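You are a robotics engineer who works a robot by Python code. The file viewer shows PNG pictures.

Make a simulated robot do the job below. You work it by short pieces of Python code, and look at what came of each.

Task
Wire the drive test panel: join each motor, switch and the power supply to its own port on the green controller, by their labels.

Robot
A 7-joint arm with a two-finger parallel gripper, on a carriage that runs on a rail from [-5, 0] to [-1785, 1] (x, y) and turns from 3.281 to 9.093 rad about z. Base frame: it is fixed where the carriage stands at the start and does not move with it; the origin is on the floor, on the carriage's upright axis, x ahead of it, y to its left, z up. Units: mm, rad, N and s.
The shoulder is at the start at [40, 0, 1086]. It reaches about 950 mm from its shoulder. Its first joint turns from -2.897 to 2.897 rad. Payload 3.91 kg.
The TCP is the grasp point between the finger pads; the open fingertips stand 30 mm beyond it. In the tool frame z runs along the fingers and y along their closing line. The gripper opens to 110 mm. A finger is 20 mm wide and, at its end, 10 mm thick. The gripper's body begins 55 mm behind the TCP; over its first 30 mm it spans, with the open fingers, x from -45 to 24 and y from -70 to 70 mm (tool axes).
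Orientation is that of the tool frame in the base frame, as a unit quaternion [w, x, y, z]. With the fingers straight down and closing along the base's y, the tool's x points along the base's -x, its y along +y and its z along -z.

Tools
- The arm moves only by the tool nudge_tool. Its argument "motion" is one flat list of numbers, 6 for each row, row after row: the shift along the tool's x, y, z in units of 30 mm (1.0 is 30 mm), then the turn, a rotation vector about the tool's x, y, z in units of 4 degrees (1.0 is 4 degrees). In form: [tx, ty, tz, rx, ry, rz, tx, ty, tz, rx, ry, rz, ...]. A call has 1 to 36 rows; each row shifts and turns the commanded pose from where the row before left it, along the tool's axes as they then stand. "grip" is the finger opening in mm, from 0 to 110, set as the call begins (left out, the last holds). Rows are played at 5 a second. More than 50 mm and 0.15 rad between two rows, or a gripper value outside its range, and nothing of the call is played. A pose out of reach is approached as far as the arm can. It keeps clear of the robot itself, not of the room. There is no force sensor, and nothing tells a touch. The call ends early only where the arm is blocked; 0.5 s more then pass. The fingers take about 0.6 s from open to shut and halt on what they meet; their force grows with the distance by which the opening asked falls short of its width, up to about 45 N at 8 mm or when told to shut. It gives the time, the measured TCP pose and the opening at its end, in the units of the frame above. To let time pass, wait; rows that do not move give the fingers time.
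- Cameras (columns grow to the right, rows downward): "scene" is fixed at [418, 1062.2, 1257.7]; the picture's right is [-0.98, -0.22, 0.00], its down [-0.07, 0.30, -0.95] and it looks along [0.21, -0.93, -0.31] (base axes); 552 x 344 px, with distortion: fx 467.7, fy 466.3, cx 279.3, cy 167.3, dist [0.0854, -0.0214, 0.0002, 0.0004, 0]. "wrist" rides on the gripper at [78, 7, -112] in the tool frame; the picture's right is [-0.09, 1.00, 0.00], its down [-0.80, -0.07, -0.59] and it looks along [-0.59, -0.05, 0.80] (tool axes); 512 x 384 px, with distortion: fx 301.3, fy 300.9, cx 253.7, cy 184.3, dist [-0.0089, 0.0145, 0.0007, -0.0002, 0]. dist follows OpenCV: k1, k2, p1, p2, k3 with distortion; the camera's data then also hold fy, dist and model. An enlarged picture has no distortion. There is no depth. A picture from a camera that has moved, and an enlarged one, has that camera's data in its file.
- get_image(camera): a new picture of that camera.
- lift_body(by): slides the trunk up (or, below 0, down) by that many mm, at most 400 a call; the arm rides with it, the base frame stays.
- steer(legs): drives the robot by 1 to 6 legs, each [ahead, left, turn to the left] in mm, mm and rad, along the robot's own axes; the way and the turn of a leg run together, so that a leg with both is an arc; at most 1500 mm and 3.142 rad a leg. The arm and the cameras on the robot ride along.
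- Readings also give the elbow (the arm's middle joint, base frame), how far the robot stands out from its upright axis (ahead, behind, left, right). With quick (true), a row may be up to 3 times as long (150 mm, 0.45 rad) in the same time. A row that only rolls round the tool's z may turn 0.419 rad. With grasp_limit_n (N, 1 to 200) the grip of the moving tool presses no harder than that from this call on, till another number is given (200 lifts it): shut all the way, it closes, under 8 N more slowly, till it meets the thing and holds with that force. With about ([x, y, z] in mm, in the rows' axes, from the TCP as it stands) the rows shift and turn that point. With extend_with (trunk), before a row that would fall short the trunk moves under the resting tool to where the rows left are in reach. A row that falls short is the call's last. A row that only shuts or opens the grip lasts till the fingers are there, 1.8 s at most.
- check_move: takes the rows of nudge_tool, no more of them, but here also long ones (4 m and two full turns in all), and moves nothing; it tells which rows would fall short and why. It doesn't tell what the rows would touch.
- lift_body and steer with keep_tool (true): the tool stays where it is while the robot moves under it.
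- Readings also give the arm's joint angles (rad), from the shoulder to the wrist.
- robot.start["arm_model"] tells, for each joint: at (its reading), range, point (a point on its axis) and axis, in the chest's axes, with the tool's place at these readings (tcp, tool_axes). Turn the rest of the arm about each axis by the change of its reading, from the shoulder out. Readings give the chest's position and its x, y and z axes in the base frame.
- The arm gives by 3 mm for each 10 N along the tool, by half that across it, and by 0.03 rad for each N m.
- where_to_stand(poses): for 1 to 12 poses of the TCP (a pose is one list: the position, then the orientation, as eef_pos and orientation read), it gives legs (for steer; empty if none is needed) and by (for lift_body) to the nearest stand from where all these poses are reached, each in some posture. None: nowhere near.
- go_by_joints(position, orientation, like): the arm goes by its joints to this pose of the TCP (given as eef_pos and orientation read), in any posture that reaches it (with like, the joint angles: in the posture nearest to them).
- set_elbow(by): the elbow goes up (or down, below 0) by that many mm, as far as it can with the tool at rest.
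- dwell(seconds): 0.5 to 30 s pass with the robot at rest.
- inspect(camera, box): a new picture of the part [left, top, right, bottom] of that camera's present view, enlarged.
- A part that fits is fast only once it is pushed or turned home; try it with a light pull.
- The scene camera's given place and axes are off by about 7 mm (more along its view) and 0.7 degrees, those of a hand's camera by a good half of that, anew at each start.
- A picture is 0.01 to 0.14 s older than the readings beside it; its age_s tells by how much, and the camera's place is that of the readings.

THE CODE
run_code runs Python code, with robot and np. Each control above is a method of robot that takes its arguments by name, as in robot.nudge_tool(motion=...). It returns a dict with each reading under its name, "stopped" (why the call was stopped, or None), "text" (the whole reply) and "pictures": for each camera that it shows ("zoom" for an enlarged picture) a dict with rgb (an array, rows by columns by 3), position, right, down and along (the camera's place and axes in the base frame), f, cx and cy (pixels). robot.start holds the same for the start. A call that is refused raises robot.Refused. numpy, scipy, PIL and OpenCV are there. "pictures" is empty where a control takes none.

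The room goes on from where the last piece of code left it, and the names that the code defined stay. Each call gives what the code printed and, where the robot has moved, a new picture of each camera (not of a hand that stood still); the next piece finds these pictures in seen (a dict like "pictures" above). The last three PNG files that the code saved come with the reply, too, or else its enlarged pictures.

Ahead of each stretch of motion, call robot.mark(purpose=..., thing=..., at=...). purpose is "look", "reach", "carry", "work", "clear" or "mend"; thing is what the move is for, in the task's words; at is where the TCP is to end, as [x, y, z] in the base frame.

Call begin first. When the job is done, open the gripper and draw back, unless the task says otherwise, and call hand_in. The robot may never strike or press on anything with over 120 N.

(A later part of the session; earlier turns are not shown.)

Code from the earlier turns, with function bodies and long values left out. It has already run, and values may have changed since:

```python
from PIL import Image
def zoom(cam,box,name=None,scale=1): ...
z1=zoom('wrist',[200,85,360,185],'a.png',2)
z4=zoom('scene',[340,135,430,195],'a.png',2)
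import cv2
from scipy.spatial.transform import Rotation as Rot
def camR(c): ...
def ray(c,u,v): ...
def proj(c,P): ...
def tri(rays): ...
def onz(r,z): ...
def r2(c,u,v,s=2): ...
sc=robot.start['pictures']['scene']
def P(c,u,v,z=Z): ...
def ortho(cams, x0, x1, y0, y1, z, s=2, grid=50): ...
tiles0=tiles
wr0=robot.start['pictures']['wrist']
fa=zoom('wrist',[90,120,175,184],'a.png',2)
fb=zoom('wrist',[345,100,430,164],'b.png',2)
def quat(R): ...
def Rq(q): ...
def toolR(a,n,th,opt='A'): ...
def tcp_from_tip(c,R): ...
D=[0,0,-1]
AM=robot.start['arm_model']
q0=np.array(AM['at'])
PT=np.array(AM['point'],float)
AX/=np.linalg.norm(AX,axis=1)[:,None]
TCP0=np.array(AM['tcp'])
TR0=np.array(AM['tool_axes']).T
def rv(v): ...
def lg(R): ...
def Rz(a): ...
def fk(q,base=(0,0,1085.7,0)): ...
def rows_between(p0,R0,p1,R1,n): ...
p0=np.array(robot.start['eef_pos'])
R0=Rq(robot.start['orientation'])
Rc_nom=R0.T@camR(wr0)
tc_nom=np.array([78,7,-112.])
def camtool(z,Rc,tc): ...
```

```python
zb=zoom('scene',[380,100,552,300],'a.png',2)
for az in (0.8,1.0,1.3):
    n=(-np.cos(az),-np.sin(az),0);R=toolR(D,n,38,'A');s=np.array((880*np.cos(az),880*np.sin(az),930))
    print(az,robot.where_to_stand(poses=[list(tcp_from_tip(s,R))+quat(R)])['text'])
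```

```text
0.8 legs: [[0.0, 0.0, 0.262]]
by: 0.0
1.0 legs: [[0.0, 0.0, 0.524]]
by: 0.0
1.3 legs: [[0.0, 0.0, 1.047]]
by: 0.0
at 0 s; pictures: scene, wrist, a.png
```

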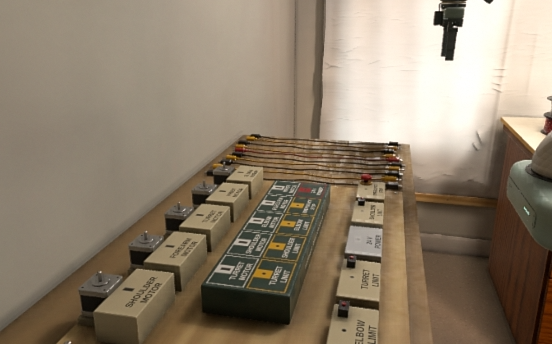

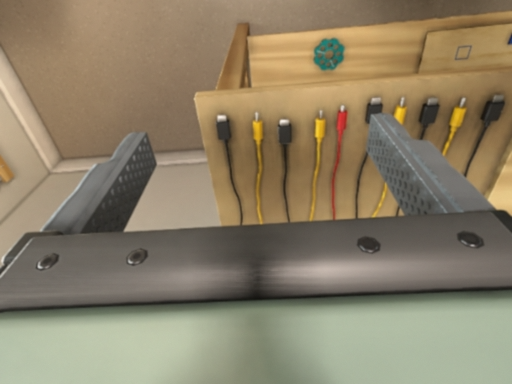

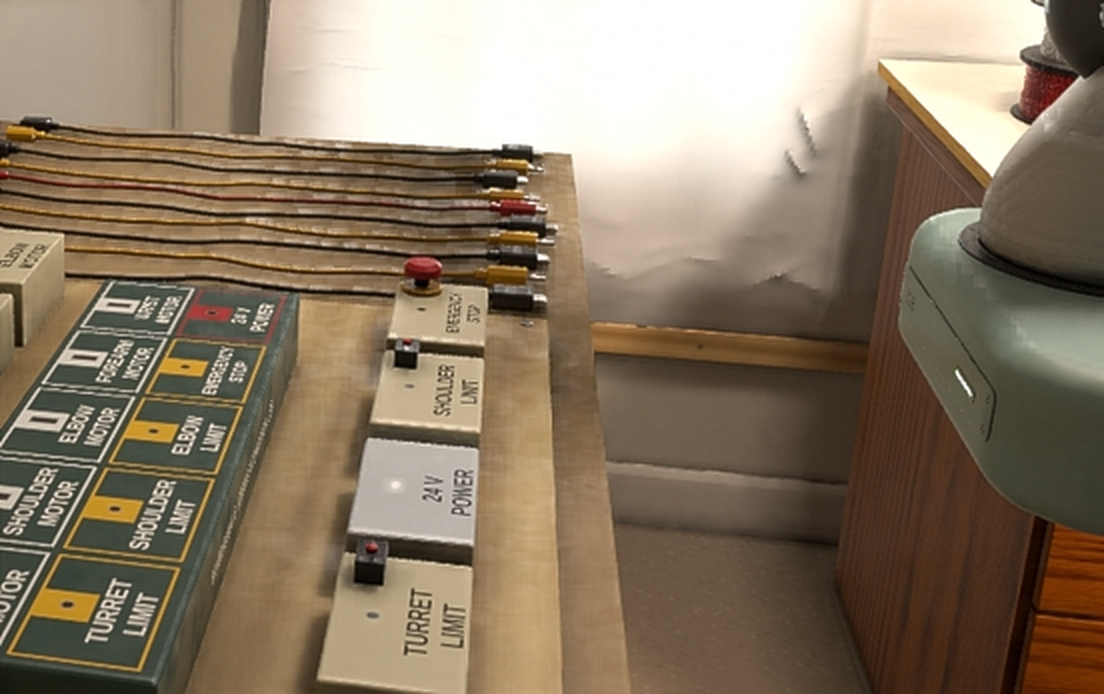

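```python
def tiny(): Image.fromarray(np.zeros((4,4,3),np.uint8)).save('t.png')
def zat(cam,c,P,w=None):
    H,W=c['rgb'].shape[:2]; w=w or W/6.; h=w*H/W
    u,v=proj(c,P)[0]; l=min(max(u-w/2,0),W-w); t=min(max(v-h/2,0),H-h)
    return zoom(cam,[int(round(l)),int(round(t)),int(round(l+w)),int(round(t+h))])
SOCK={'cT':(623,494,911),'cS':(623,407,911),'cE':(623,321,911),'cF':(623,234,911),'cW':(623,147,911),
'cTL':(566,494,911),'cSL':(566,408,911),'cEL':(566,321,911),'cES':(565,235,911),'cP':(565,147,911),
'mS':(732,570,911),'mF':(732,445,911),'mT':(732,320,911),'mW':(732,193,911),'mE':(732,65,911),
'sEL':(445,595,911),'sTL':(444,475,911),'sP':(443,356,911),'sSL':(442,235,911),'sES':(441,113,911)}
SREF={k:zat('scene',sc,np.array(v,float)) for k,v in SOCK.items()}
VIEWS=[]
def keep(r,tag,tiles=None):
    d=dict(tag=tag,p=np.array(r['eef_pos'],float),R=Rq(r['orientation']),q=np.array(r['joint angles']),gap=r['finger_gap'],chest=np.array(r['chest position']),cax=np.array(r['chest axes']))
    d['w']=robot.get_image(camera='wrist')['pictures']['wrist']
    d['z']=[zoom('wrist',b) for b in (tiles or [])]
    VIEWS.append(d);return d
def tiles3(l0=0,t0=0,l1=512,t1=256,w=170,h=128): return [[l,t,l+w,t+h] for t in range(t0,t1-h+1,h-16) for l in range(l0,l1-w+1,w-56)]
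v0=keep(robot.start,'start',tiles3())
robot.mark(purpose='reach',thing='black motor cable, near plug',at=[408,-186,1159])
r=robot.steer(legs=[[0,0,0.5]])
print(r['text'])
v1=keep(r,'turned',tiles3())
print({a:b for a,b in v1['w'].items() if a!='rgb'})
tiny()
```

```text
time: 1.9
eef_pos: [408.8, -185.6, 1157.6]
orientation: [0.001, -0.246, 0.969, 0.0]
finger_gap: 109.9
joint angles: [0.382, 0.129, -0.677, 1.843, 0.087, 1.199, -1.087]
elbow: [117.0, 5.6, 1457.9]
trunk travel left (down, up): [-531.0, 59.0]
robot x, y, heading: [1.8, 2.2, 0.501]
stands out: [322.0, 1807.0, 1058.0, 429.0]
chest position: [-0.3, 0.1, 1085.7]
chest axes: [[0.8782, 0.4783, 0.0], [-0.4783, 0.8782, 0.0], [0.0, 0.0, 1.0]]
{'position': array([ 335.4, -216.5, 1269.7]), 'right': array([-0.4 ,  0.92, -0.  ]), 'down': array([0.74, 0.32, 0.59]), 'along': array([ 0.54,  0.24, -0.8 ]), 'f': 301.3, 'cx': 253.7, 'cy': 184.3, 'fy': 300.9, 'dist': array([-0.01,  0.01,  0.  , -0.  ,  0.  ]), 'model': 'radial', 'age_s': 0.025}
at 2 s; pictures: scene, wrist
```

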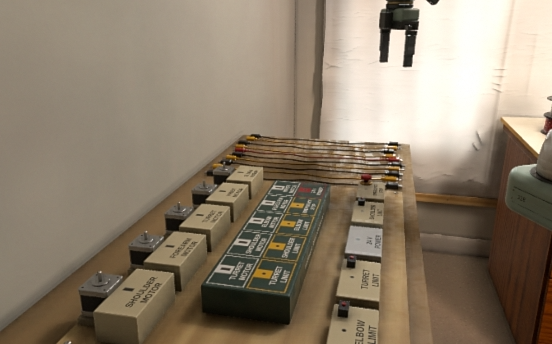

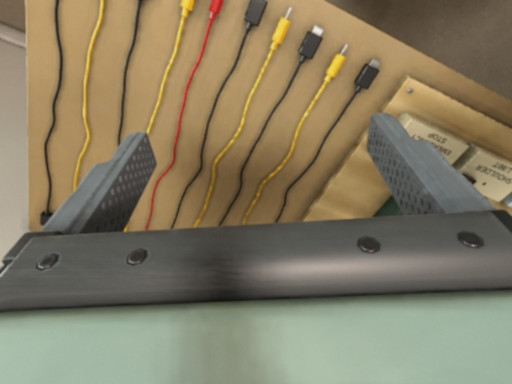

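```python
from scipy.interpolate import CubicSpline, PchipInterpolator
from scipy.spatial.transform import RotationSpline
HEAD=np.arctan2(0.4783,0.8782)
def base_of(r): return (*r['chest position'],HEAD)
class St: pass
S=St(); S.r=r
def fused(d):
    pf,Rf,_,_=fk(d['q'],(*d['chest'],HEAD))
    Rc=camR(d['w'])@Rc_nom.T
    pc=d['w']['position']-Rc@tc_nom
    return (d['p'],pc,pf),(d['R'],Rc,Rf)
def report(d):
    ps,Rs=fused(d)
    print('eef',ps[0],'cam-eef',ps[1]-ps[0],'fk-eef',ps[2]-ps[0],'rot mrad',lg(Rs[1]@Rs[0].T)*1e3,lg(Rs[2]@Rs[0].T)*1e3)
report(v0);report(v1)
S.p=Rz(HEAD)@np.array([269,-358.8,0])+[0,0,1158.2]; S.R=Rz(HEAD)@R0
def plan(wps,p=None,R=None,vmax=38,wmax=0.125,nmin=2,ease=True):
    p=S.p if p is None else p; R=S.R if R is None else R
    Ps=[p]+[np.array(w[0],float) for w in wps]; Rs=[R]+[w[1] for w in wps]
    seg=[max(np.linalg.norm(Ps[i+1]-Ps[i])/vmax,np.linalg.norm(lg(Rs[i].T@Rs[i+1]))/wmax,1e-3) for i in range(len(wps))]
    T=np.r_[0,np.cumsum(seg)]
    if len(wps)==1:
        fp=lambda t:Ps[0]+np.outer(t/T[-1],Ps[1]-Ps[0]); w=lg(Rs[0].T@Rs[1]); fr=lambda t:[Rs[0]@rv(w*x/T[-1]) for x in t]
    else:
        fp=PchipInterpolator(T,np.array(Ps)); rs=RotationSpline(T,Rot.from_matrix(np.array(Rs))); fr=lambda t:rs(t).as_matrix()
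    tt=np.linspace(0,T[-1],400); pp=fp(tt); rr=fr(tt)
    ds=np.array([max(np.linalg.norm(pp[i+1]-pp[i])/vmax,np.linalg.norm(lg(rr[i].T@rr[i+1]))/wmax,1e-9) for i in range(399)])
    s=np.r_[0,np.cumsum(ds)]; L=s[-1]
    n=max(int(np.ceil(L+(1.4 if ease else 0))),nmin)
    wts=np.ones(n)
    if ease and n>=5: wts[[0,1,-2,-1]]=[0.5,0.9,0.8,0.4]
    elif ease and n>=3: wts[[0,-1]]=[0.7,0.6]
    t=np.interp(np.cumsum(wts)/wts.sum()*L,s,tt); t[-1]=T[-1]
    return list(zip(fp(t),fr(t)))
def torows(path,p=None,R=None):
    p=S.p if p is None else p; R=S.R if R is None else R
    rows=[]
    for pn,Rn in path:
        rows+=list(R.T@(pn-p)/30)+list(np.degrees(lg(R.T@Rn))/4);p,R=pn,Rn
    return [float(x) for x in rows]
def check(path): 
    if len(path)>36: path=path[::-1][::int(np.ceil(len(path)/36))][::-1]
    return robot.check_move(motion=torows(path))['text']
LOG=[]
def run(path,grip=None,quiet=False,**kw):
    for i in range(0,len(path),36):
        ch=path[i:i+36]; a=dict(motion=torows(ch),**kw)
        if grip is not None: a['grip']=grip
        r=robot.nudge_tool(**a); S.r=r; S.p,S.R=ch[-1]
        pm=np.array(r['eef_pos']);Rm=Rq(r['orientation'])
        pf,Rf,_,_=fk(np.array(r['joint angles']),base_of(r))
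        LOG.append((S.p.copy(),S.R.copy(),pm,Rm,pf,Rf))
        if not quiet or r['stopped']: print('t',r['time'],'cmd',S.p,'meas-cmd',pm-S.p,'fk-cmd',pf-S.p,'rot',lg(Rm@S.R.T)*1e3,'gap',r['finger_gap'],'q',np.array(r['joint angles']),'trunk',r['chest position'][2],'stopped',r['stopped'])
        if r['stopped']: print(r['text']); S.p,S.R=pm,Rm; break
    return r
UP=np.array([0,0,1.])
Rg=toolR((-1,0,0),UP,40,'A')
tgt=tcp_from_tip((382,-24,876+70),Rg)
path=plan([(tgt,Rg)]);print(len(path),check(path))
z=zat('wrist',v1['w'],np.array([390,-10,874.]),128);Image.fromarray(z['rgb']).resize((1024,768),Image.LANCZOS).save('a.png')
```

```text
eef [ 269.  -358.9 1159.3] cam-eef [-0.1  1.6 -1.1] fk-eef [138.58 172.98  -1.14] rot mrad [0. 0. 0.] [  0.13  -0.48 499.13]
eef [ 408.8 -185.6 1157.6] cam-eef [-1.72  0.03 -0.07] fk-eef [-1.22 -0.32  0.56] rot mrad [-3.06  3.21  2.32] [-0.25  1.51  1.9 ]
10 every row is in reach
at 2 s; pictures: scene, wrist, a.png
```

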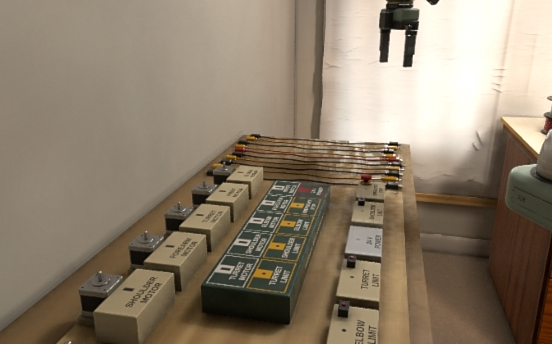

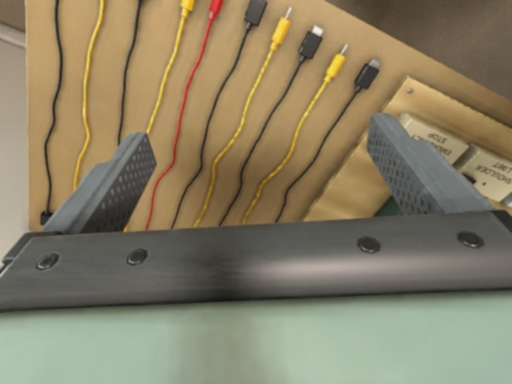

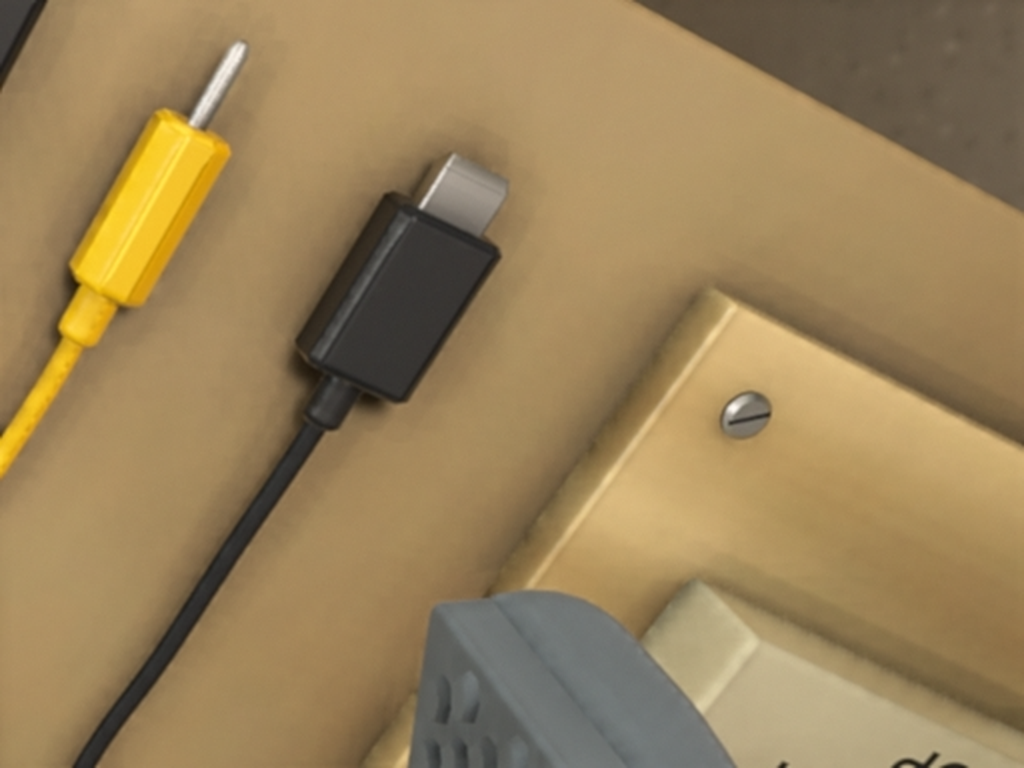

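```python
print('screw',tri([r2(z,747,414),r2(z4,681,665)]))
print('B1 tip',tri([r2(z,481,172),r2(z4,749,594)]))
print('Y1 tip',tri([r2(z,240,43),r2(z4,748,520)]))
print('estop lid corner',tri([r2(z,760,640),r2(z4,553,549)]))
tgt=tcp_from_tip((383,-28,876+70),Rg)
robot.mark(purpose='reach',thing='black motor cable, near plug',at=list(tcp_from_tip((383,-28,876),Rg)))
r=run(plan([(tgt,Rg)]),grip=36)
v2=keep(r,'above B1',tiles3());report(v2)
tiny()
```

```text
screw (array([376.66,  27.71, 876.03]), [np.float64(0.9562317630974998), np.float64(0.9562317630975143)])
B1 tip (array([362.5 , -33.76, 870.24]), [np.float64(1.8635453952906855), np.float64(1.8635453952907286)])
Y1 tip (array([361.7 , -79.74, 870.91]), [np.float64(1.9505984282893942), np.float64(1.9505984282894073)])
estop lid corner (array([402.89,  38.88, 902.3 ]), [np.float64(0.7163828212341495), np.float64(0.7163828212341588)])
t 4.4 cmd [405.98 -28.   965.28] meas-cmd [-0.08 -0.5  -1.18] fk-cmd [-0.03  0.06 -0.22] rot [-1.81 -1.71  0.84] gap 35.8 q [ 0.19  0.78 -0.54  1.76  0.16  1.57 -0.35] trunk 1085.7 stopped None
eef [405.9 -28.5 964.1] cam-eef [-1.39  0.37  1.02] fk-eef [0.05 0.56 0.96] rot mrad [-1.25  2.76 -0.02] [-0.3   1.22  0.93]
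at 4 s; pictures: scene, wrist
```

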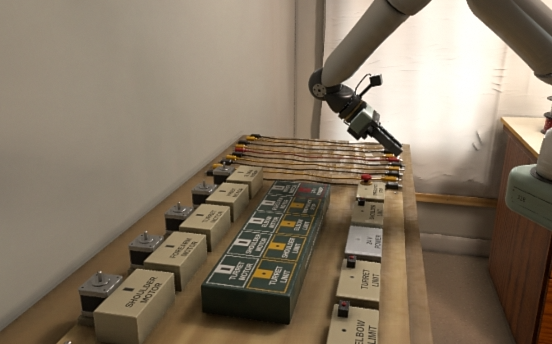

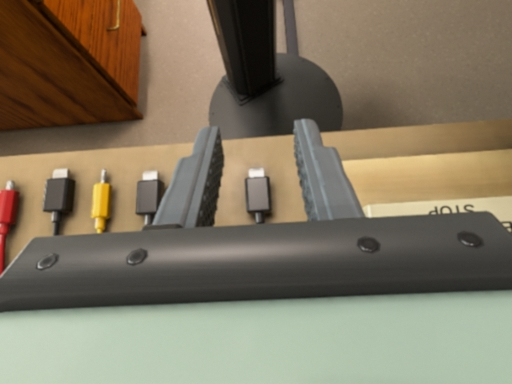

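```python
def save(z,name,s=2): 
    im=Image.fromarray(z['rgb'] if isinstance(z,dict) else z); im.resize((int(im.width*s),int(im.height*s)),Image.LANCZOS).save(name)
v2['cp'],v2['cR']=S.p.copy(),S.R.copy()
v1['cp'],v1['cR']=Rz(HEAD)@np.array([269,-358.8,0])+[0,0,1158.2],Rz(HEAD)@R0
v0['cp'],v0['cR']=np.array([269,-358.8,1158.2]),R0
zB1v1=z
wa=zoom('wrist',[215,160,301,224]);save(wa,'a.png')
wb=zoom('wrist',[185,105,335,217]);save(wb,'b.png')
sa=zoom('scene',[330,125,430,195]);save(sa,'c.png')
```

```text
at 4 s; pictures: a.png, b.png, c.png
```

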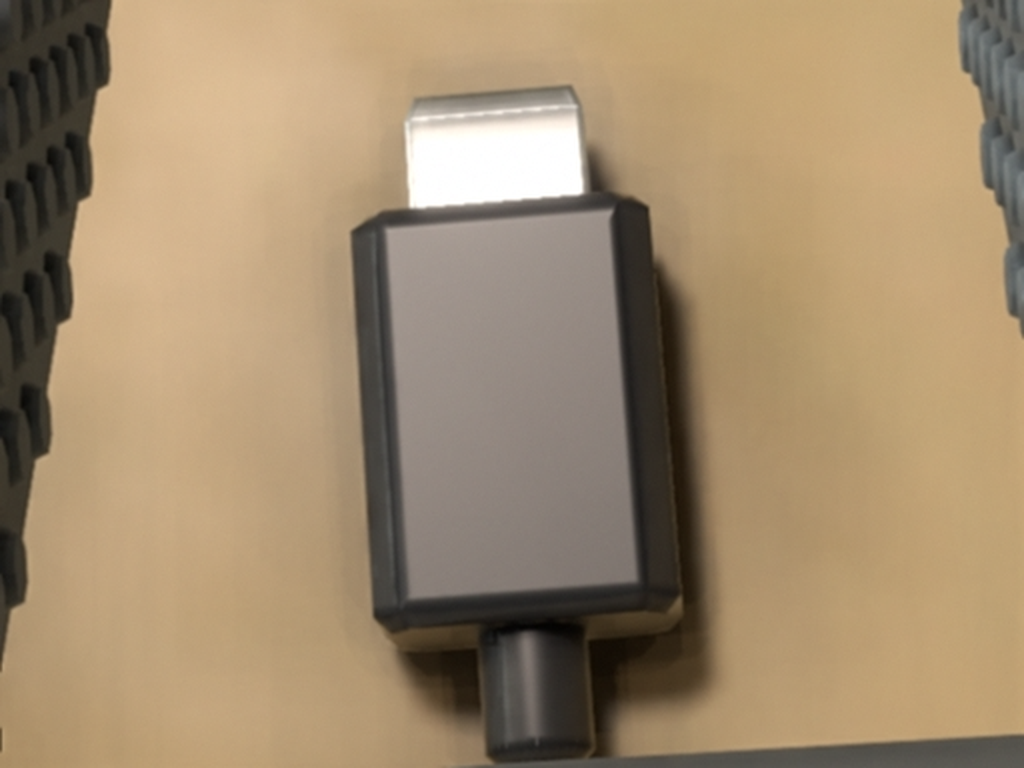

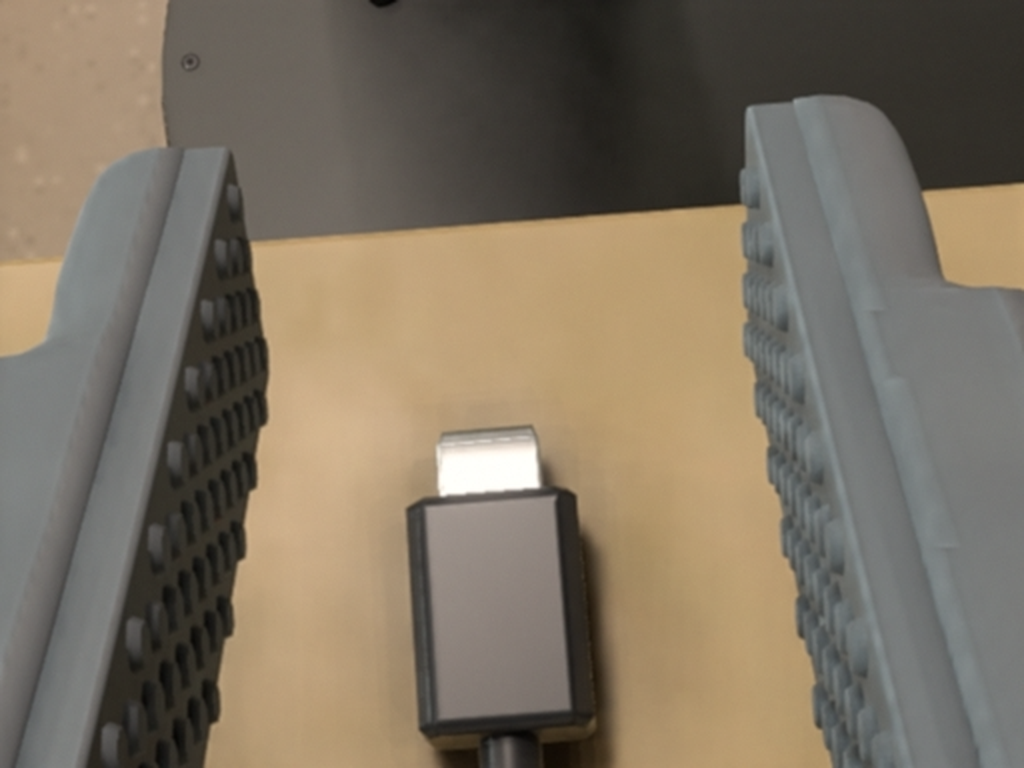

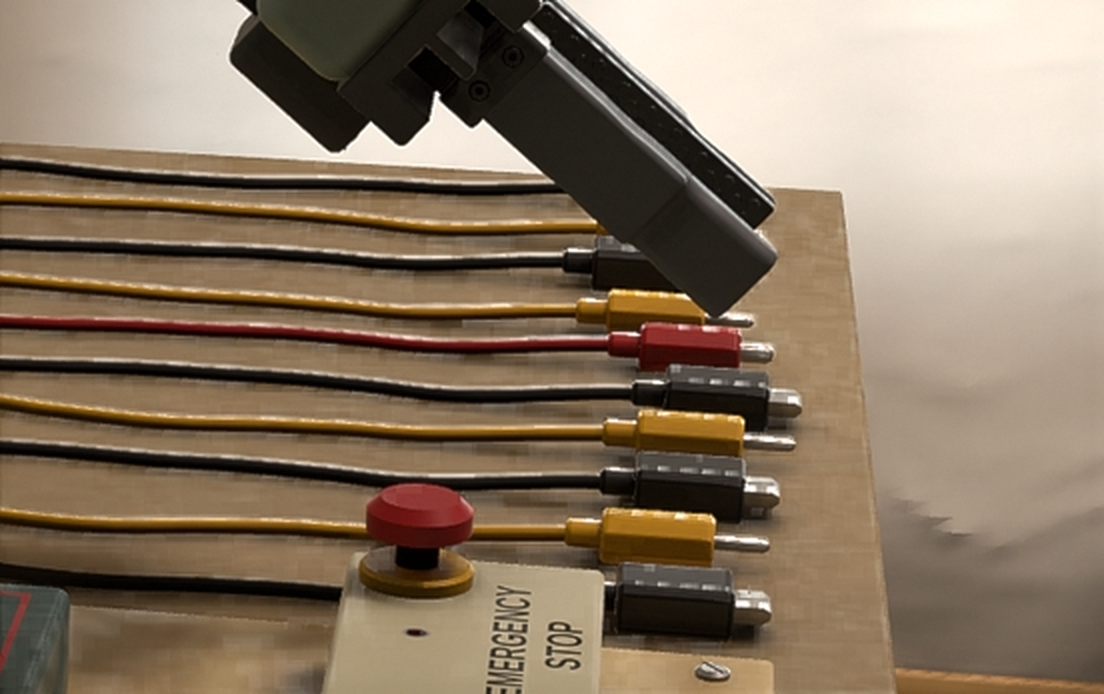

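```python
def best(tiles,P):
    b=None
    for c in tiles:
        u,v=proj(c,P)[0];h,w=c['rgb'].shape[:2];m=min(u,v,w-u,h-v)
        if m>3 and (b is None or min(m,30)*c['f']>b[0]): b=(min(m,30)*c['f'],c)
    return None if b is None else b[1]
def vcam(c,u,v,half,out):
    # virtual picture: square of 2*half pixels round (u,v), resampled to out pixels
    s=out/(2*half);d={k:c[k] for k in ('position','right','down','along')}
    d['f']=c['f']*s;d['cx']=(c['cx']-u)*s+out/2;d['cy']=(c['cy']-v)*s+out/2
    M=np.array([[s,0,out/2-u*s],[0,s,out/2-v*s]]);d['rgb']=cv2.warpAffine(np.ascontiguousarray(c['rgb']),M,(out,out),flags=cv2.INTER_CUBIC);return d
def montage(items,cols,name,out=200):
    rows=int(np.ceil(len(items)/cols));im=np.zeros((rows*out,cols*out,3),np.uint8)
    for i,(lab,c) in enumerate(items):
        if c is None: continue
        t=c['rgb'].copy();cv2.putText(t,lab,(3,12),0,0.4,(0,255,255),1);cv2.rectangle(t,(0,0),(out-1,out-1),(0,0,0),1)
        r_,c_=divmod(i,cols);im[r_*out:(r_+1)*out,c_*out:(c_+1)*out]=t;c['off']=(c_*out,r_*out)
    Image.fromarray(im).save(name)
def crop(tiles,P,mm=14,out=200):
    c=best(tiles,np.array(P,float))
    if c is None: return None
    u,v=proj(c,np.array(P,float))[0];dep=(np.array(P)-c['position'])@c['along']
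    return vcam(c,u,v,mm*c['f']/dep,out)
PTS={'Y1':(362,-80,871),'Y2':(353,-161,872),'R':(357,-242,873),'Y3':(362,-272,873),'B1':(362,-34,871),'screw':(377,28,876)}
v2['z']+= [zoom('wrist',[0,150,128,246]),zoom('wrist',[60,150,188,246])]
MV=[(i,k,crop(v['z'],p)) for i,v in enumerate((v0,v1,v2)) for k,p in PTS.items()]
montage([('v%d %s'%(i,k),c) for i,k,c in MV],6,'a.png')
```

```text
at 4 s; pictures: a.png
```

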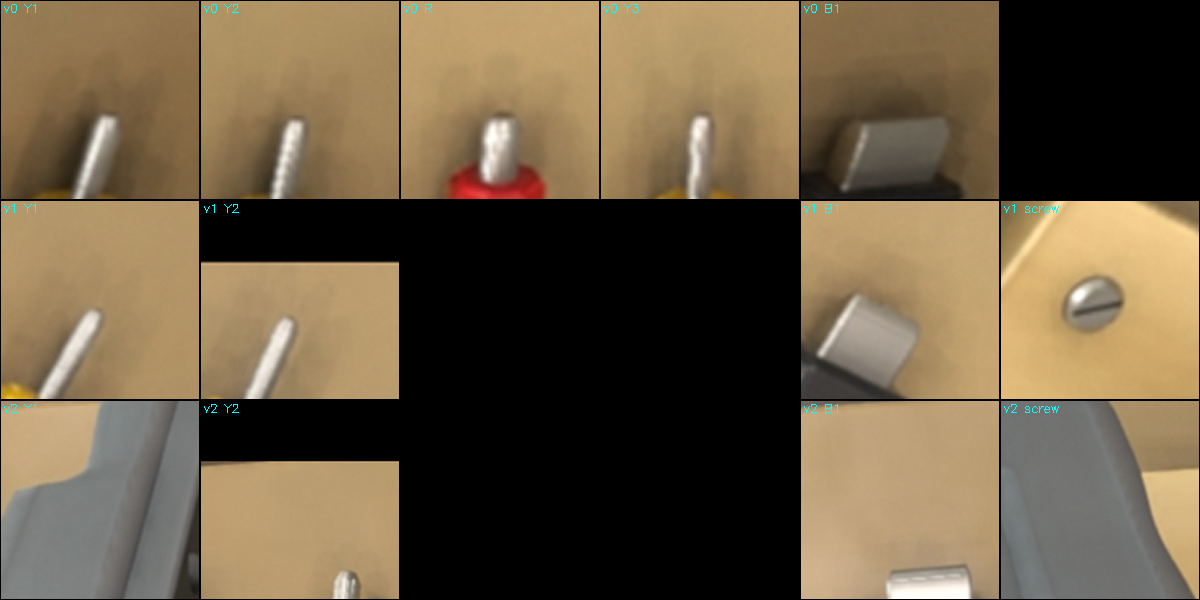

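```python
from scipy.optimize import least_squares
def nrm(c,u,v,s=2):
    u=(u+.5)/s-.5;v=(v+.5)/s-.5
    return np.array([(u-c['cx'])/c['f'],(v-c['cy'])/c['f']])
def mo(c,u,v): return nrm(c,u-c['off'][0],v-c['off'][1],1)
OBS=[]  # (view index or 's', name, xy, sigma_rad)
mv={(i,k):c for i,k,c in MV}
for (i,k),(u,v) in {(0,'Y1'):(109,116),(0,'Y2'):(297,119),(0,'R'):(503,115),(0,'Y3'):(702,115),(0,'B1'):(903,121),(1,'Y1'):(97,311),(1,'Y2'):(289,318),(1,'B1'):(889,311),(1,'screw'):(1094,304),(2,'Y2'):(346,571)}.items():
    OBS.append((i,k,mo(mv[(i,k)],u,v),0.0006 if k!='B1' else 0.0012))
OBS.append((2,'B1',nrm(wa,492,92),0.001))
for k,(u,v) in {'Y1':(748,520),'Y2':(777,402),'R':(753,296),'Y3':(728,258),'B1':(745,591),'screw':(681,665),'Y4':(742,161)}.items(): OBS.append(('s',k,nrm(z4,u,v),0.0004))
OBS.append((0,'Y4',nrm(z1,363,241),0.0008))
PTS['Y4']=(357,-360,873)
# finger corners: (view, camera, sx, sy, outer?, xy)
FOBS=[(0,'w',10,-1,0,nrm(fa,682,143)),(0,'w',-10,-1,0,nrm(fa,808,540)),(0,'w',10,1,0,nrm(fb,315,172)),(0,'w',-10,1,0,nrm(fb,251,594)),
      (2,'w',10,-1,0,nrm(wb,229,147)),(2,'w',10,1,0,nrm(wb,748,105)),
      (2,'s',-10,1,5,nrm(sa,718,322)),(2,'s',10,1,5,nrm(sa,781,262)),(2,'s',10,-1,5,nrm(sa,778,206))]
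Rs_nom=camR(sc);ts_nom=np.array(sc['position'])
CAL=dict(Rc=Rc_nom,tc=tc_nom,Rs=Rs_nom,ts=ts_nom)
def ba(verbose=True,sp=0.4,sr=0.0015):
    names=sorted({o[1] for o in OBS}); vs=sorted({o[0] for o in OBS if o[0]!='s'}|{o[0] for o in FOBS})
    ni={k:i for i,k in enumerate(names)};vi={k:i for i,k in enumerate(vs)}
    def un(x):
        return Rc_nom@rv(x[0:3]),tc_nom+x[3:6],Rs_nom@rv(x[6:9]),ts_nom+x[9:12],x[12:15],x[15:15+6*len(vs)].reshape(-1,6),x[15+6*len(vs):].reshape(-1,3)
    def res(x):
        Rc,tc,Rs,ts,fg,dv,Pw=un(x);out=[x[0:3]/0.006,x[3:6]/3.5,x[6:9]/0.01,x[9:12]/8,(fg-[0.7,0,0])/[0.5,0.5,0.5],(dv/[sr,sr,sr,sp,sp,sp]).ravel()]
        T={k:(VIEWS[k]['cp']+dv[i,3:],VIEWS[k]['cR']@rv(dv[i,:3])) for k,i in vi.items()}
        for v,k,xy,sg in OBS:
            X=Pw[ni[k]]
            q=Rs.T@(X-ts) if v=='s' else Rc.T@(T[v][1].T@(X-T[v][0])-tc)
            out.append((q[:2]/q[2]-xy)/sg)
        for v,cam,fx,sy,ou,xy in FOBS:
            X=np.array([fx+np.sign(fx)*fg[1],sy*(VIEWS[v]['gap']/2+fg[0]+ou),30+fg[2]])
            q=Rc.T@(X-tc) if cam=='w' else Rs.T@(T[v][0]+T[v][1]@X-ts)
            out.append((q[:2]/q[2]-xy)/(0.001 if cam=='w' else 0.0006))
        return np.concatenate(out)
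    x0=np.r_[np.zeros(15+6*len(vs)),np.array([PTS[k] for k in names],float).ravel()]
    so=least_squares(res,x0,x_scale='jac',loss='soft_l1',f_scale=2.5)
    Rc,tc,Rs,ts,fg,dv,Pw=un(so.x);CAL.update(Rc=Rc,tc=tc,Rs=Rs,ts=ts,fg=fg)
    for k in names: PTS[k]=Pw[ni[k]]
    for k,i in vi.items(): VIEWS[k]['bp'],VIEWS[k]['bR']=VIEWS[k]['cp']+dv[i,3:],VIEWS[k]['cR']@rv(dv[i,:3])
    sd=np.sqrt(np.diag(np.linalg.inv(so.jac.T@so.jac)))
    if verbose:
        print('cost',so.cost,'n',len(so.fun)-len(x0),'wrist rot mrad',so.x[:3]*1e3,'t',so.x[3:6],'sd',sd[:3]*1e3,sd[3:6],'\nscene',so.x[6:9]*1e3,so.x[9:12],'finger',fg)
        print('dv',np.c_[dv[:,:3]*1e3,dv[:,3:]])
        rr=so.fun[15+6*len(vs):].reshape(-1,2)
        print('large',[(o[:2],rr[i].round(1)) for i,o in enumerate(OBS+FOBS) if np.abs(rr[i]).max()>2])
    return names,sd[15+6*len(vs):].reshape(-1,3)
names,sd=ba()
for k,s_ in zip(names,sd): print(k,PTS[k],s_)
```

```text
cost 7.117044838245812 n 35 wrist rot mrad [ 1.74 -7.62 -4.37] t [-3.71 -1.51  3.13] sd [3.18 2.16 1.22] [0.53 0.37 0.58] 
scene [-12.78  -7.77  -6.87] [ 2.18 -1.88  0.59] finger [ 1.16 -0.04 -0.08]
dv [[-0.24  0.49 -0.25 -0.11  0.06 -0.02]
 [ 0.28 -0.09  0.14  0.04 -0.01 -0.07]
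 [ 0.49 -0.22  0.12  0.06 -0.05  0.08]]
large []
B1 [370.87 -33.9  858.32] [0.73 0.52 0.86]
R [ 366.38 -244.98  857.8 ] [0.88 0.59 1.13]
Y1 [370.28 -79.58 857.89] [0.76 0.62 0.87]
Y2 [ 362.21 -162.99  857.58] [0.76 0.57 0.77]
Y3 [ 371.74 -275.96  857.64] [0.92 0.59 1.23]
Y4 [ 367.63 -367.34  857.63] [1.06 0.68 1.54]
screw [385.02  28.96 864.47] [0.78 0.78 0.93]
at 4 s; pictures: none, as the robot has not moved
```

```python
def cs(c):
    d=dict(c);d['position']=CAL['ts'];d['right'],d['down'],d['along']=CAL['Rs'].T;return d
def cw(c,p=None,R=None):
    if isinstance(p,dict): p,R=p.get('bp',p['cp']),p.get('bR',p['cR'])
    p=S.p if p is None else p;R=S.R if R is None else R
    d=dict(c);d['position']=p+R@CAL['tc'];d['right'],d['down'],d['along']=(R@CAL['Rc']).T;return d
def ony(r,y): o,d=r;return o+d*(y-o[1])/d[1]
W=cw(wa,v2)
print('top face',[onz(r2(W,u,v),865) for u,v in [(386,227),(612,210),(408,598),(638,582)]])
print('width',[onz(r2(W,u,v),863.5) for u,v in [(351,235),(649,208),(374,612),(680,590)]])
print('blade',[onz(r2(W,u,v),860.5) for u,v in [(405,124),(580,108),(410,207),(585,193)]],'tip',[onz(r2(W,u,v),859.5) for u,v in [(413,99),(572,86)]])
print('relief',[onz(r2(W,u,v),858) for u,v in [(480,650),(590,640),(540,760)]])
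C=cs(sa)
print('side',[ony(r2(C,u,v),-25) for u,v in [(675,586),(675,629),(620,605),(731,610)]],ony(r2(C,675,635),-27),ony(r2(C,675,565),-41))
print('yellow',[ony(r2(C,u,v),-79.6) for u,v in [(655,509),(655,565),(600,537),(715,540),(769,544),(566,531)]])
print('table edge',tri([r2(cs(sa),841,192),ray(cw(wr0,v0),196,93)]))
```

```text
top face [array([381.58, -41.13, 865.  ]), array([381.48, -26.24, 865.  ]), array([406.22, -40.86, 865.  ]), array([406.11, -26.09, 865.  ])]
width [array([381.56, -43.6 , 863.5 ]), array([381.11, -23.82, 863.5 ]), array([406.76, -43.22, 863.5 ]), array([406.57, -23.45, 863.5 ])]
blade [array([373.31, -39.87, 860.5 ]), array([373.05, -28.02, 860.5 ]), array([379.12, -39.82, 860.5 ]), array([378.98, -28.04, 860.5 ])] tip [array([371.29, -39.32, 859.5 ]), array([371.16, -28.5 , 859.5 ])]
relief [array([408.87, -36.84, 858.  ]), array([408.66, -29.58, 858.  ]), array([416.31, -33.31, 858.  ])]
side [array([393.59, -25.  , 864.53]), array([392.72, -25.  , 853.44]), array([406.18, -25.  , 858.47]), array([379.96, -25.  , 859.53])] [392.54 -27.   851.14] [393.62 -41.   864.2 ]
yellow [array([398.79, -79.6 , 864.99]), array([397.63, -79.6 , 849.95]), array([411.8 , -79.6 , 856.31]), array([383.4 , -79.6 , 857.95]), array([370.11, -79.6 , 858.02]), array([420.36, -79.6 , 857.21])]
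table edge (array([ 338.23, -451.27,  849.51]), [np.float64(3.362754517823769), np.float64(3.36275451782389)])
at 4 s; pictures: none, as the robot has not moved
```

```python
za=zoom('scene',[190,275,300,344]);save(za,'a.png')
zb=zoom('scene',[85,262,195,331]);save(zb,'b.png')
zc=zoom('scene',[305,275,415,344]);save(zc,'c.png')
```

```text
at 4 s; pictures: a.png, b.png, c.png
```

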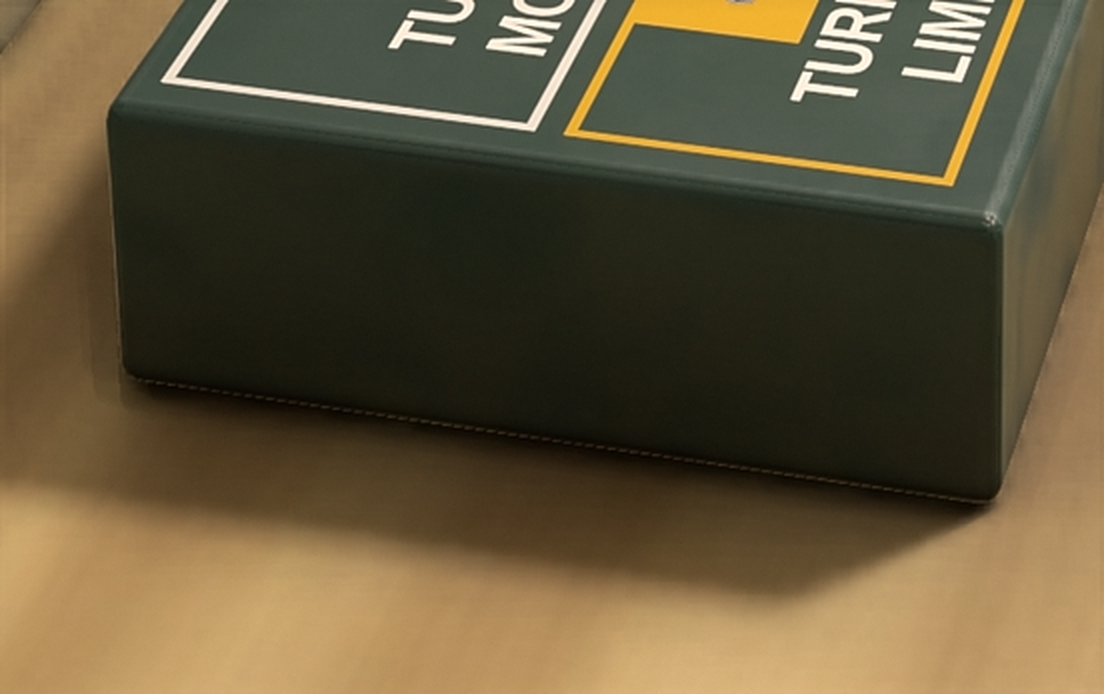

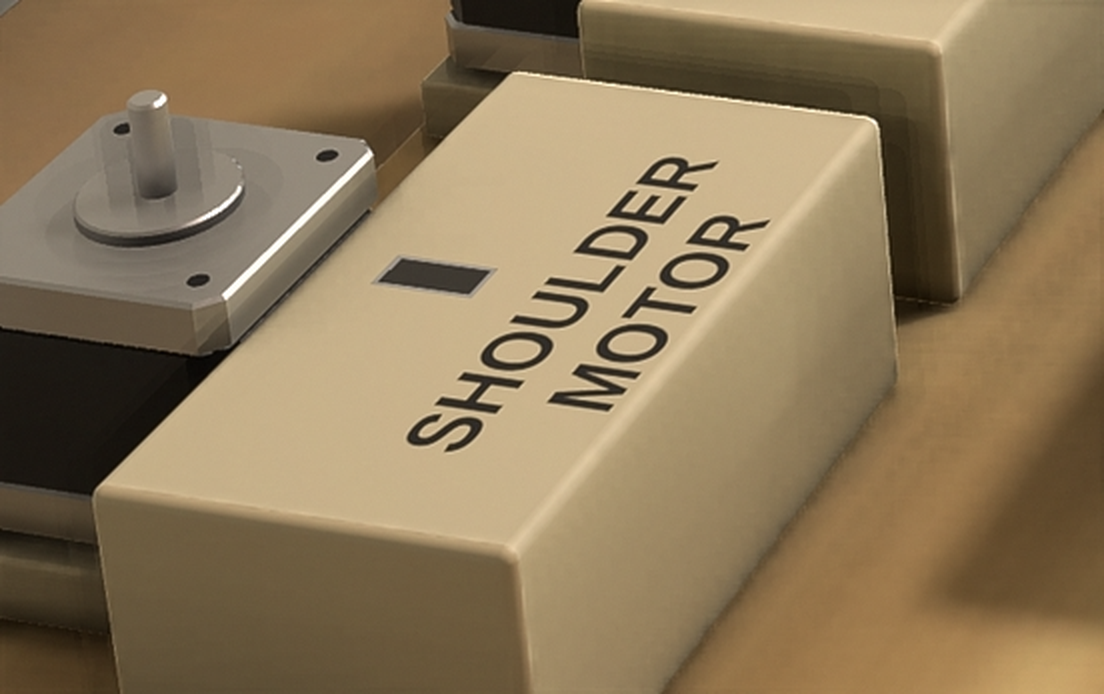

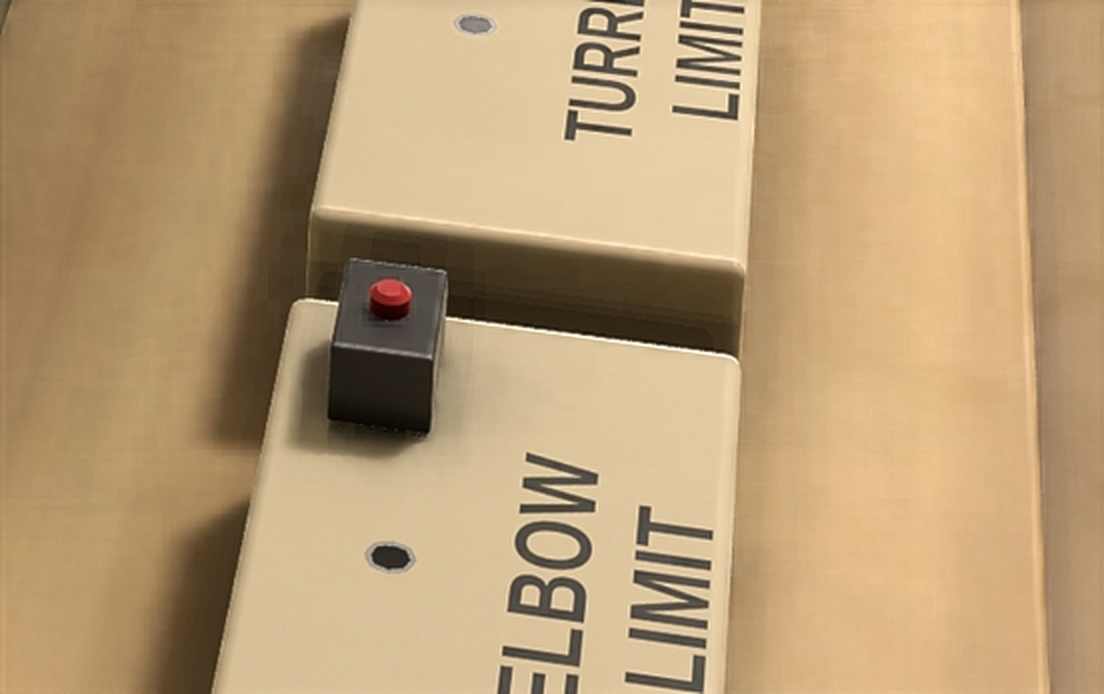

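```python
ZB=863
b=onz(r2(cs(za),992,505),ZB);print(b,ony(r2(cs(za),993,222),b[1]))
b=onz(r2(cs(zb),955,305),ZB);print(b,ony(r2(cs(zb),938,42),b[1]))
print('estop corner',tri([r2(cw(zB1v1,v1),760,640),r2(cs(z4),553,549)]),'board corner',tri([r2(cw(zB1v1,v1),738,304),r2(cs(z4),752,657)]))
Image.fromarray(ortho([cs(c) for c in [sc]+tiles0],330,880,-10,680,905,1.6)).save('a.png')
```

```text
[524.67 547.23 863.  ] [525.   547.23 906.22]
[695. 508. 863.] [694.7  508.   906.91]
estop corner (array([411.47,  40.82, 890.93]), [np.float64(0.12246488244193429), np.float64(0.12246488244187835)]) board corner (array([371.04,  16.33, 862.64]), [np.float64(0.05133942362393246), np.float64(0.05133942362386173)])
at 4 s; pictures: a.png
```

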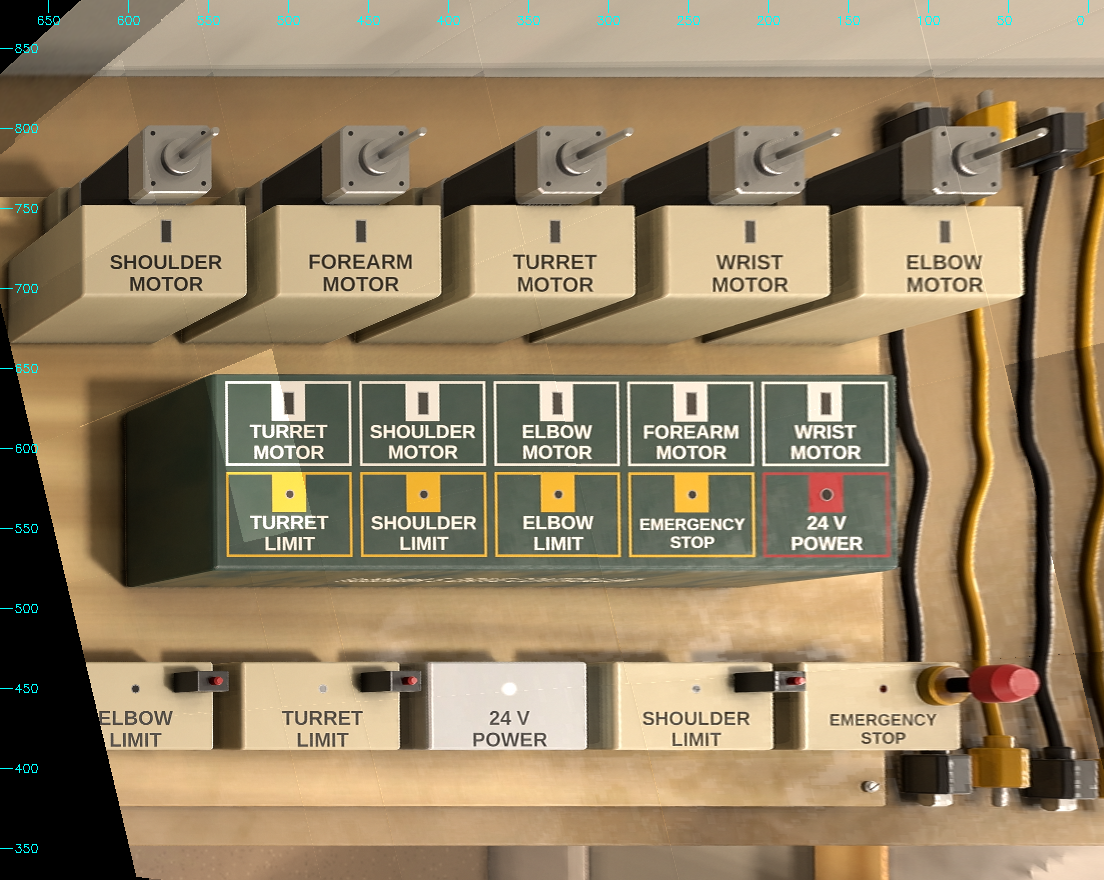

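```python
ZT=851.
Rg=toolR((-1,-0.012,0),UP,40,'A')
tgt=tcp_from_tip((391,-33.6,860.3),Rg)
robot.mark(purpose='reach',thing='black motor cable, near plug',at=list(tgt))
r=run(plan([(tgt+[0,0,25],Rg),(tgt,Rg)],vmax=22),grip=32)
def keepv(tag,tiles=None):
    d=keep(S.r,tag,tiles);d['cp'],d['cR']=S.p.copy(),S.R.copy();return d
v3=keepv('at B1',tiles3())
wa3=zoom('wrist',[210,95,306,167]);save(wa3,'a.png')
sa3=zoom('scene',[325,140,425,203]);save(sa3,'b.png')
```

```text
t 6.0 cmd [413.98 -33.32 879.58] meas-cmd [ 0.42 -0.78 -0.98] fk-cmd [ 0.05 -0.4  -0.85] rot [-1.1   0.95 -4.87] gap 32.0 q [ 0.23  0.96 -0.5   1.71  0.22  1.45 -0.37] trunk 1085.4 stopped None
at 6 s; pictures: scene, wrist, a.png, b.png
```

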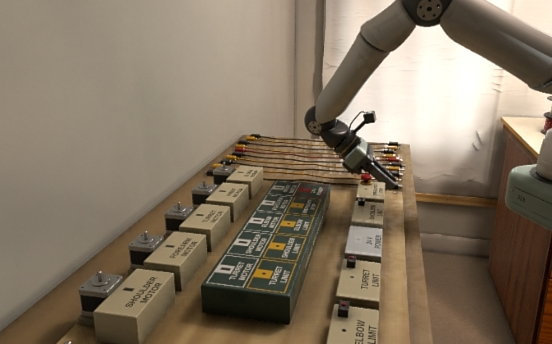

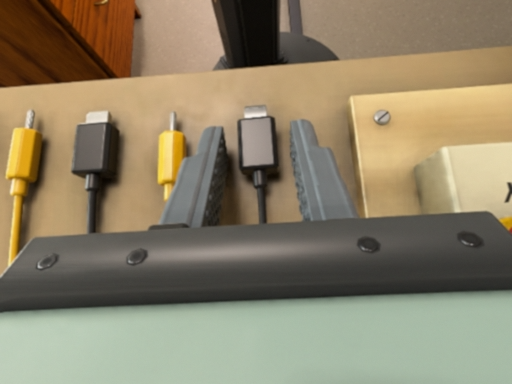

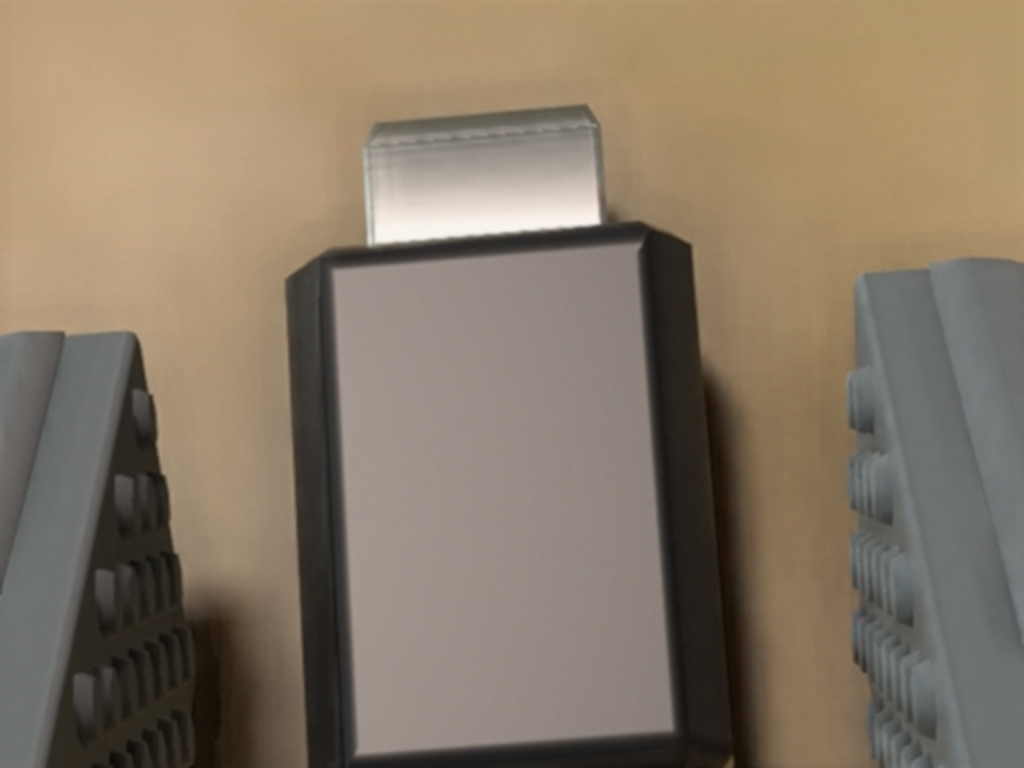

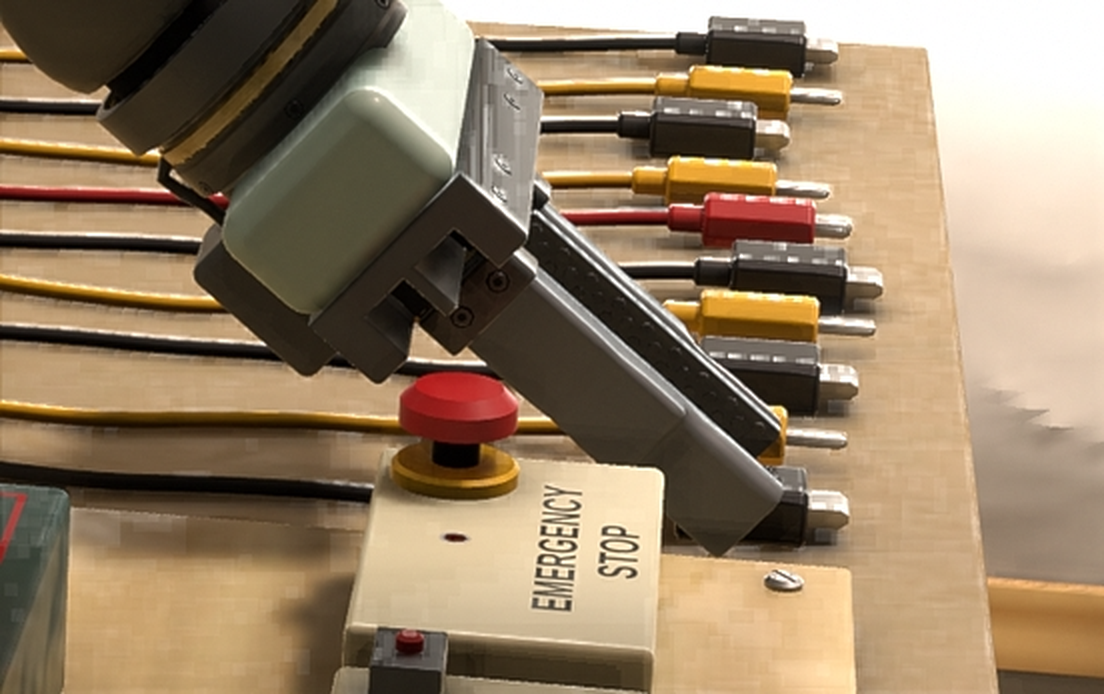

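```python
for k,a_,b_,P_ in [('b1a',(386,227),(332,268),(381.6,-41.1,865)),('b1b',(612,210),(641,243),(381.5,-26.2,865)),('b1c',(408,598),(358,753),(406.2,-40.9,865)),('b1d',(638,582),(675,732),(406.1,-26.1,865))]:
    PTS[k]=P_;OBS.append((2,k,nrm(wa,*a_),0.0006));OBS.append((3,k,nrm(wa3,*b_),0.0006))
OBS.append((3,'B1',nrm(wa3,481,114),0.001))
FOBS+=[(3,'w',10,-1,0,nrm(wa3,134,331)),(3,'w',10,1,0,nrm(wa3,858,274)),(3,'s',-10,1,5,nrm(sa3,718,559)),(3,'s',10,1,5,nrm(sa3,786,493)),(3,'s',10,-1,5,nrm(sa3,786,434))]
MV=[(k,crop(v3['z'],PTS[k])) for k in ('Y1','Y2','screw')]
montage(MV,3,'a.png')
names,sd=ba()
for k,s_ in zip(names,sd): print(k,PTS[k],s_)
C=cs(sa3)
def in_tool(C,u,v,ty,view):
    o,d=r2(C,u,v);p,R=view['bp'],view['bR'];o=R.T@(o-p);d=R.T@d;return o+d*(ty-o[1])/d[1]
for nm,u,v,ty in [('rail low front',380,382,50),('rail up front',527,232,50),('rail up rear',460,175,50),('rail low rear',310,322,50),('box front',308,375,15),('box rear',193,275,15),('box front',308,375,25),('finger step',688,405,30)]: print(nm,in_tool(C,u,v,ty,v3))
robot.mark(purpose='reach',thing='black motor cable, near plug',at=list(S.p))
r=run([(S.p,S.R)],grip=0)
wa4=zoom('wrist',[210,95,306,167]);save(wa4,'b.png')
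```

```text
cost 12.816302847136917 n 51 wrist rot mrad [ 2.83 -7.43 -4.24] t [-4.   -1.56  3.3 ] sd [2.59 1.81 1.17] [0.42 0.31 0.54] 
scene [-11.99  -7.05  -6.69] [ 2.77 -1.99 -0.09] finger [ 1.05 -0.07 -0.11]
dv [[-0.51  0.29 -0.31 -0.08  0.11  0.02]
 [ 0.09 -0.04  0.26  0.02  0.02 -0.05]
 [ 1.12  0.22  0.04 -0.16 -0.22  0.22]
 [-0.48 -0.24  0.13  0.21  0.1  -0.18]]
large []
B1 [370.51 -34.14 858.83] [0.56 0.34 0.66]
R [ 366.04 -244.94  858.26] [0.75 0.5  1.01]
Y1 [370.03 -79.67 858.21] [0.59 0.49 0.69]
Y2 [ 361.94 -162.98  857.91] [0.6  0.44 0.62]
Y3 [ 371.37 -275.88  858.13] [0.79 0.5  1.11]
Y4 [ 367.21 -367.09  858.23] [0.94 0.59 1.43]
b1a [381.03 -41.41 864.49] [0.78 0.35 1.54]
b1b [380.99 -26.51 864.77] [0.78 0.31 1.53]
b1c [405.92 -40.88 865.82] [0.71 0.36 2.06]
b1d [405.81 -26.28 865.75] [0.71 0.3  2.05]
screw [384.8   28.78 864.67] [0.62 0.64 0.72]
rail low front [-23.23  50.   -54.99]
rail up front [ 22.1   50.   -56.08]
rail up rear [ 21.53  50.   -74.53]
rail low rear [-23.72  50.   -74.63]
box front [-43.08  15.   -60.43]
box rear [-43.67  15.   -94.07]
box front [-40.11  25.   -62.26]
finger step [12.79 30.   -1.27]
t 6.5 cmd [413.98 -33.32 879.58] meas-cmd [ 0.42 -0.68 -1.08] fk-cmd [-0.05 -0.4  -0.85] rot [-2.06  0.94 -2.21] gap 18.6 q [ 0.23  0.96 -0.5   1.71  0.22  1.45 -0.37] trunk 1085.4 stopped None
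at 7 s; pictures: scene, wrist, a.png, b.png
```

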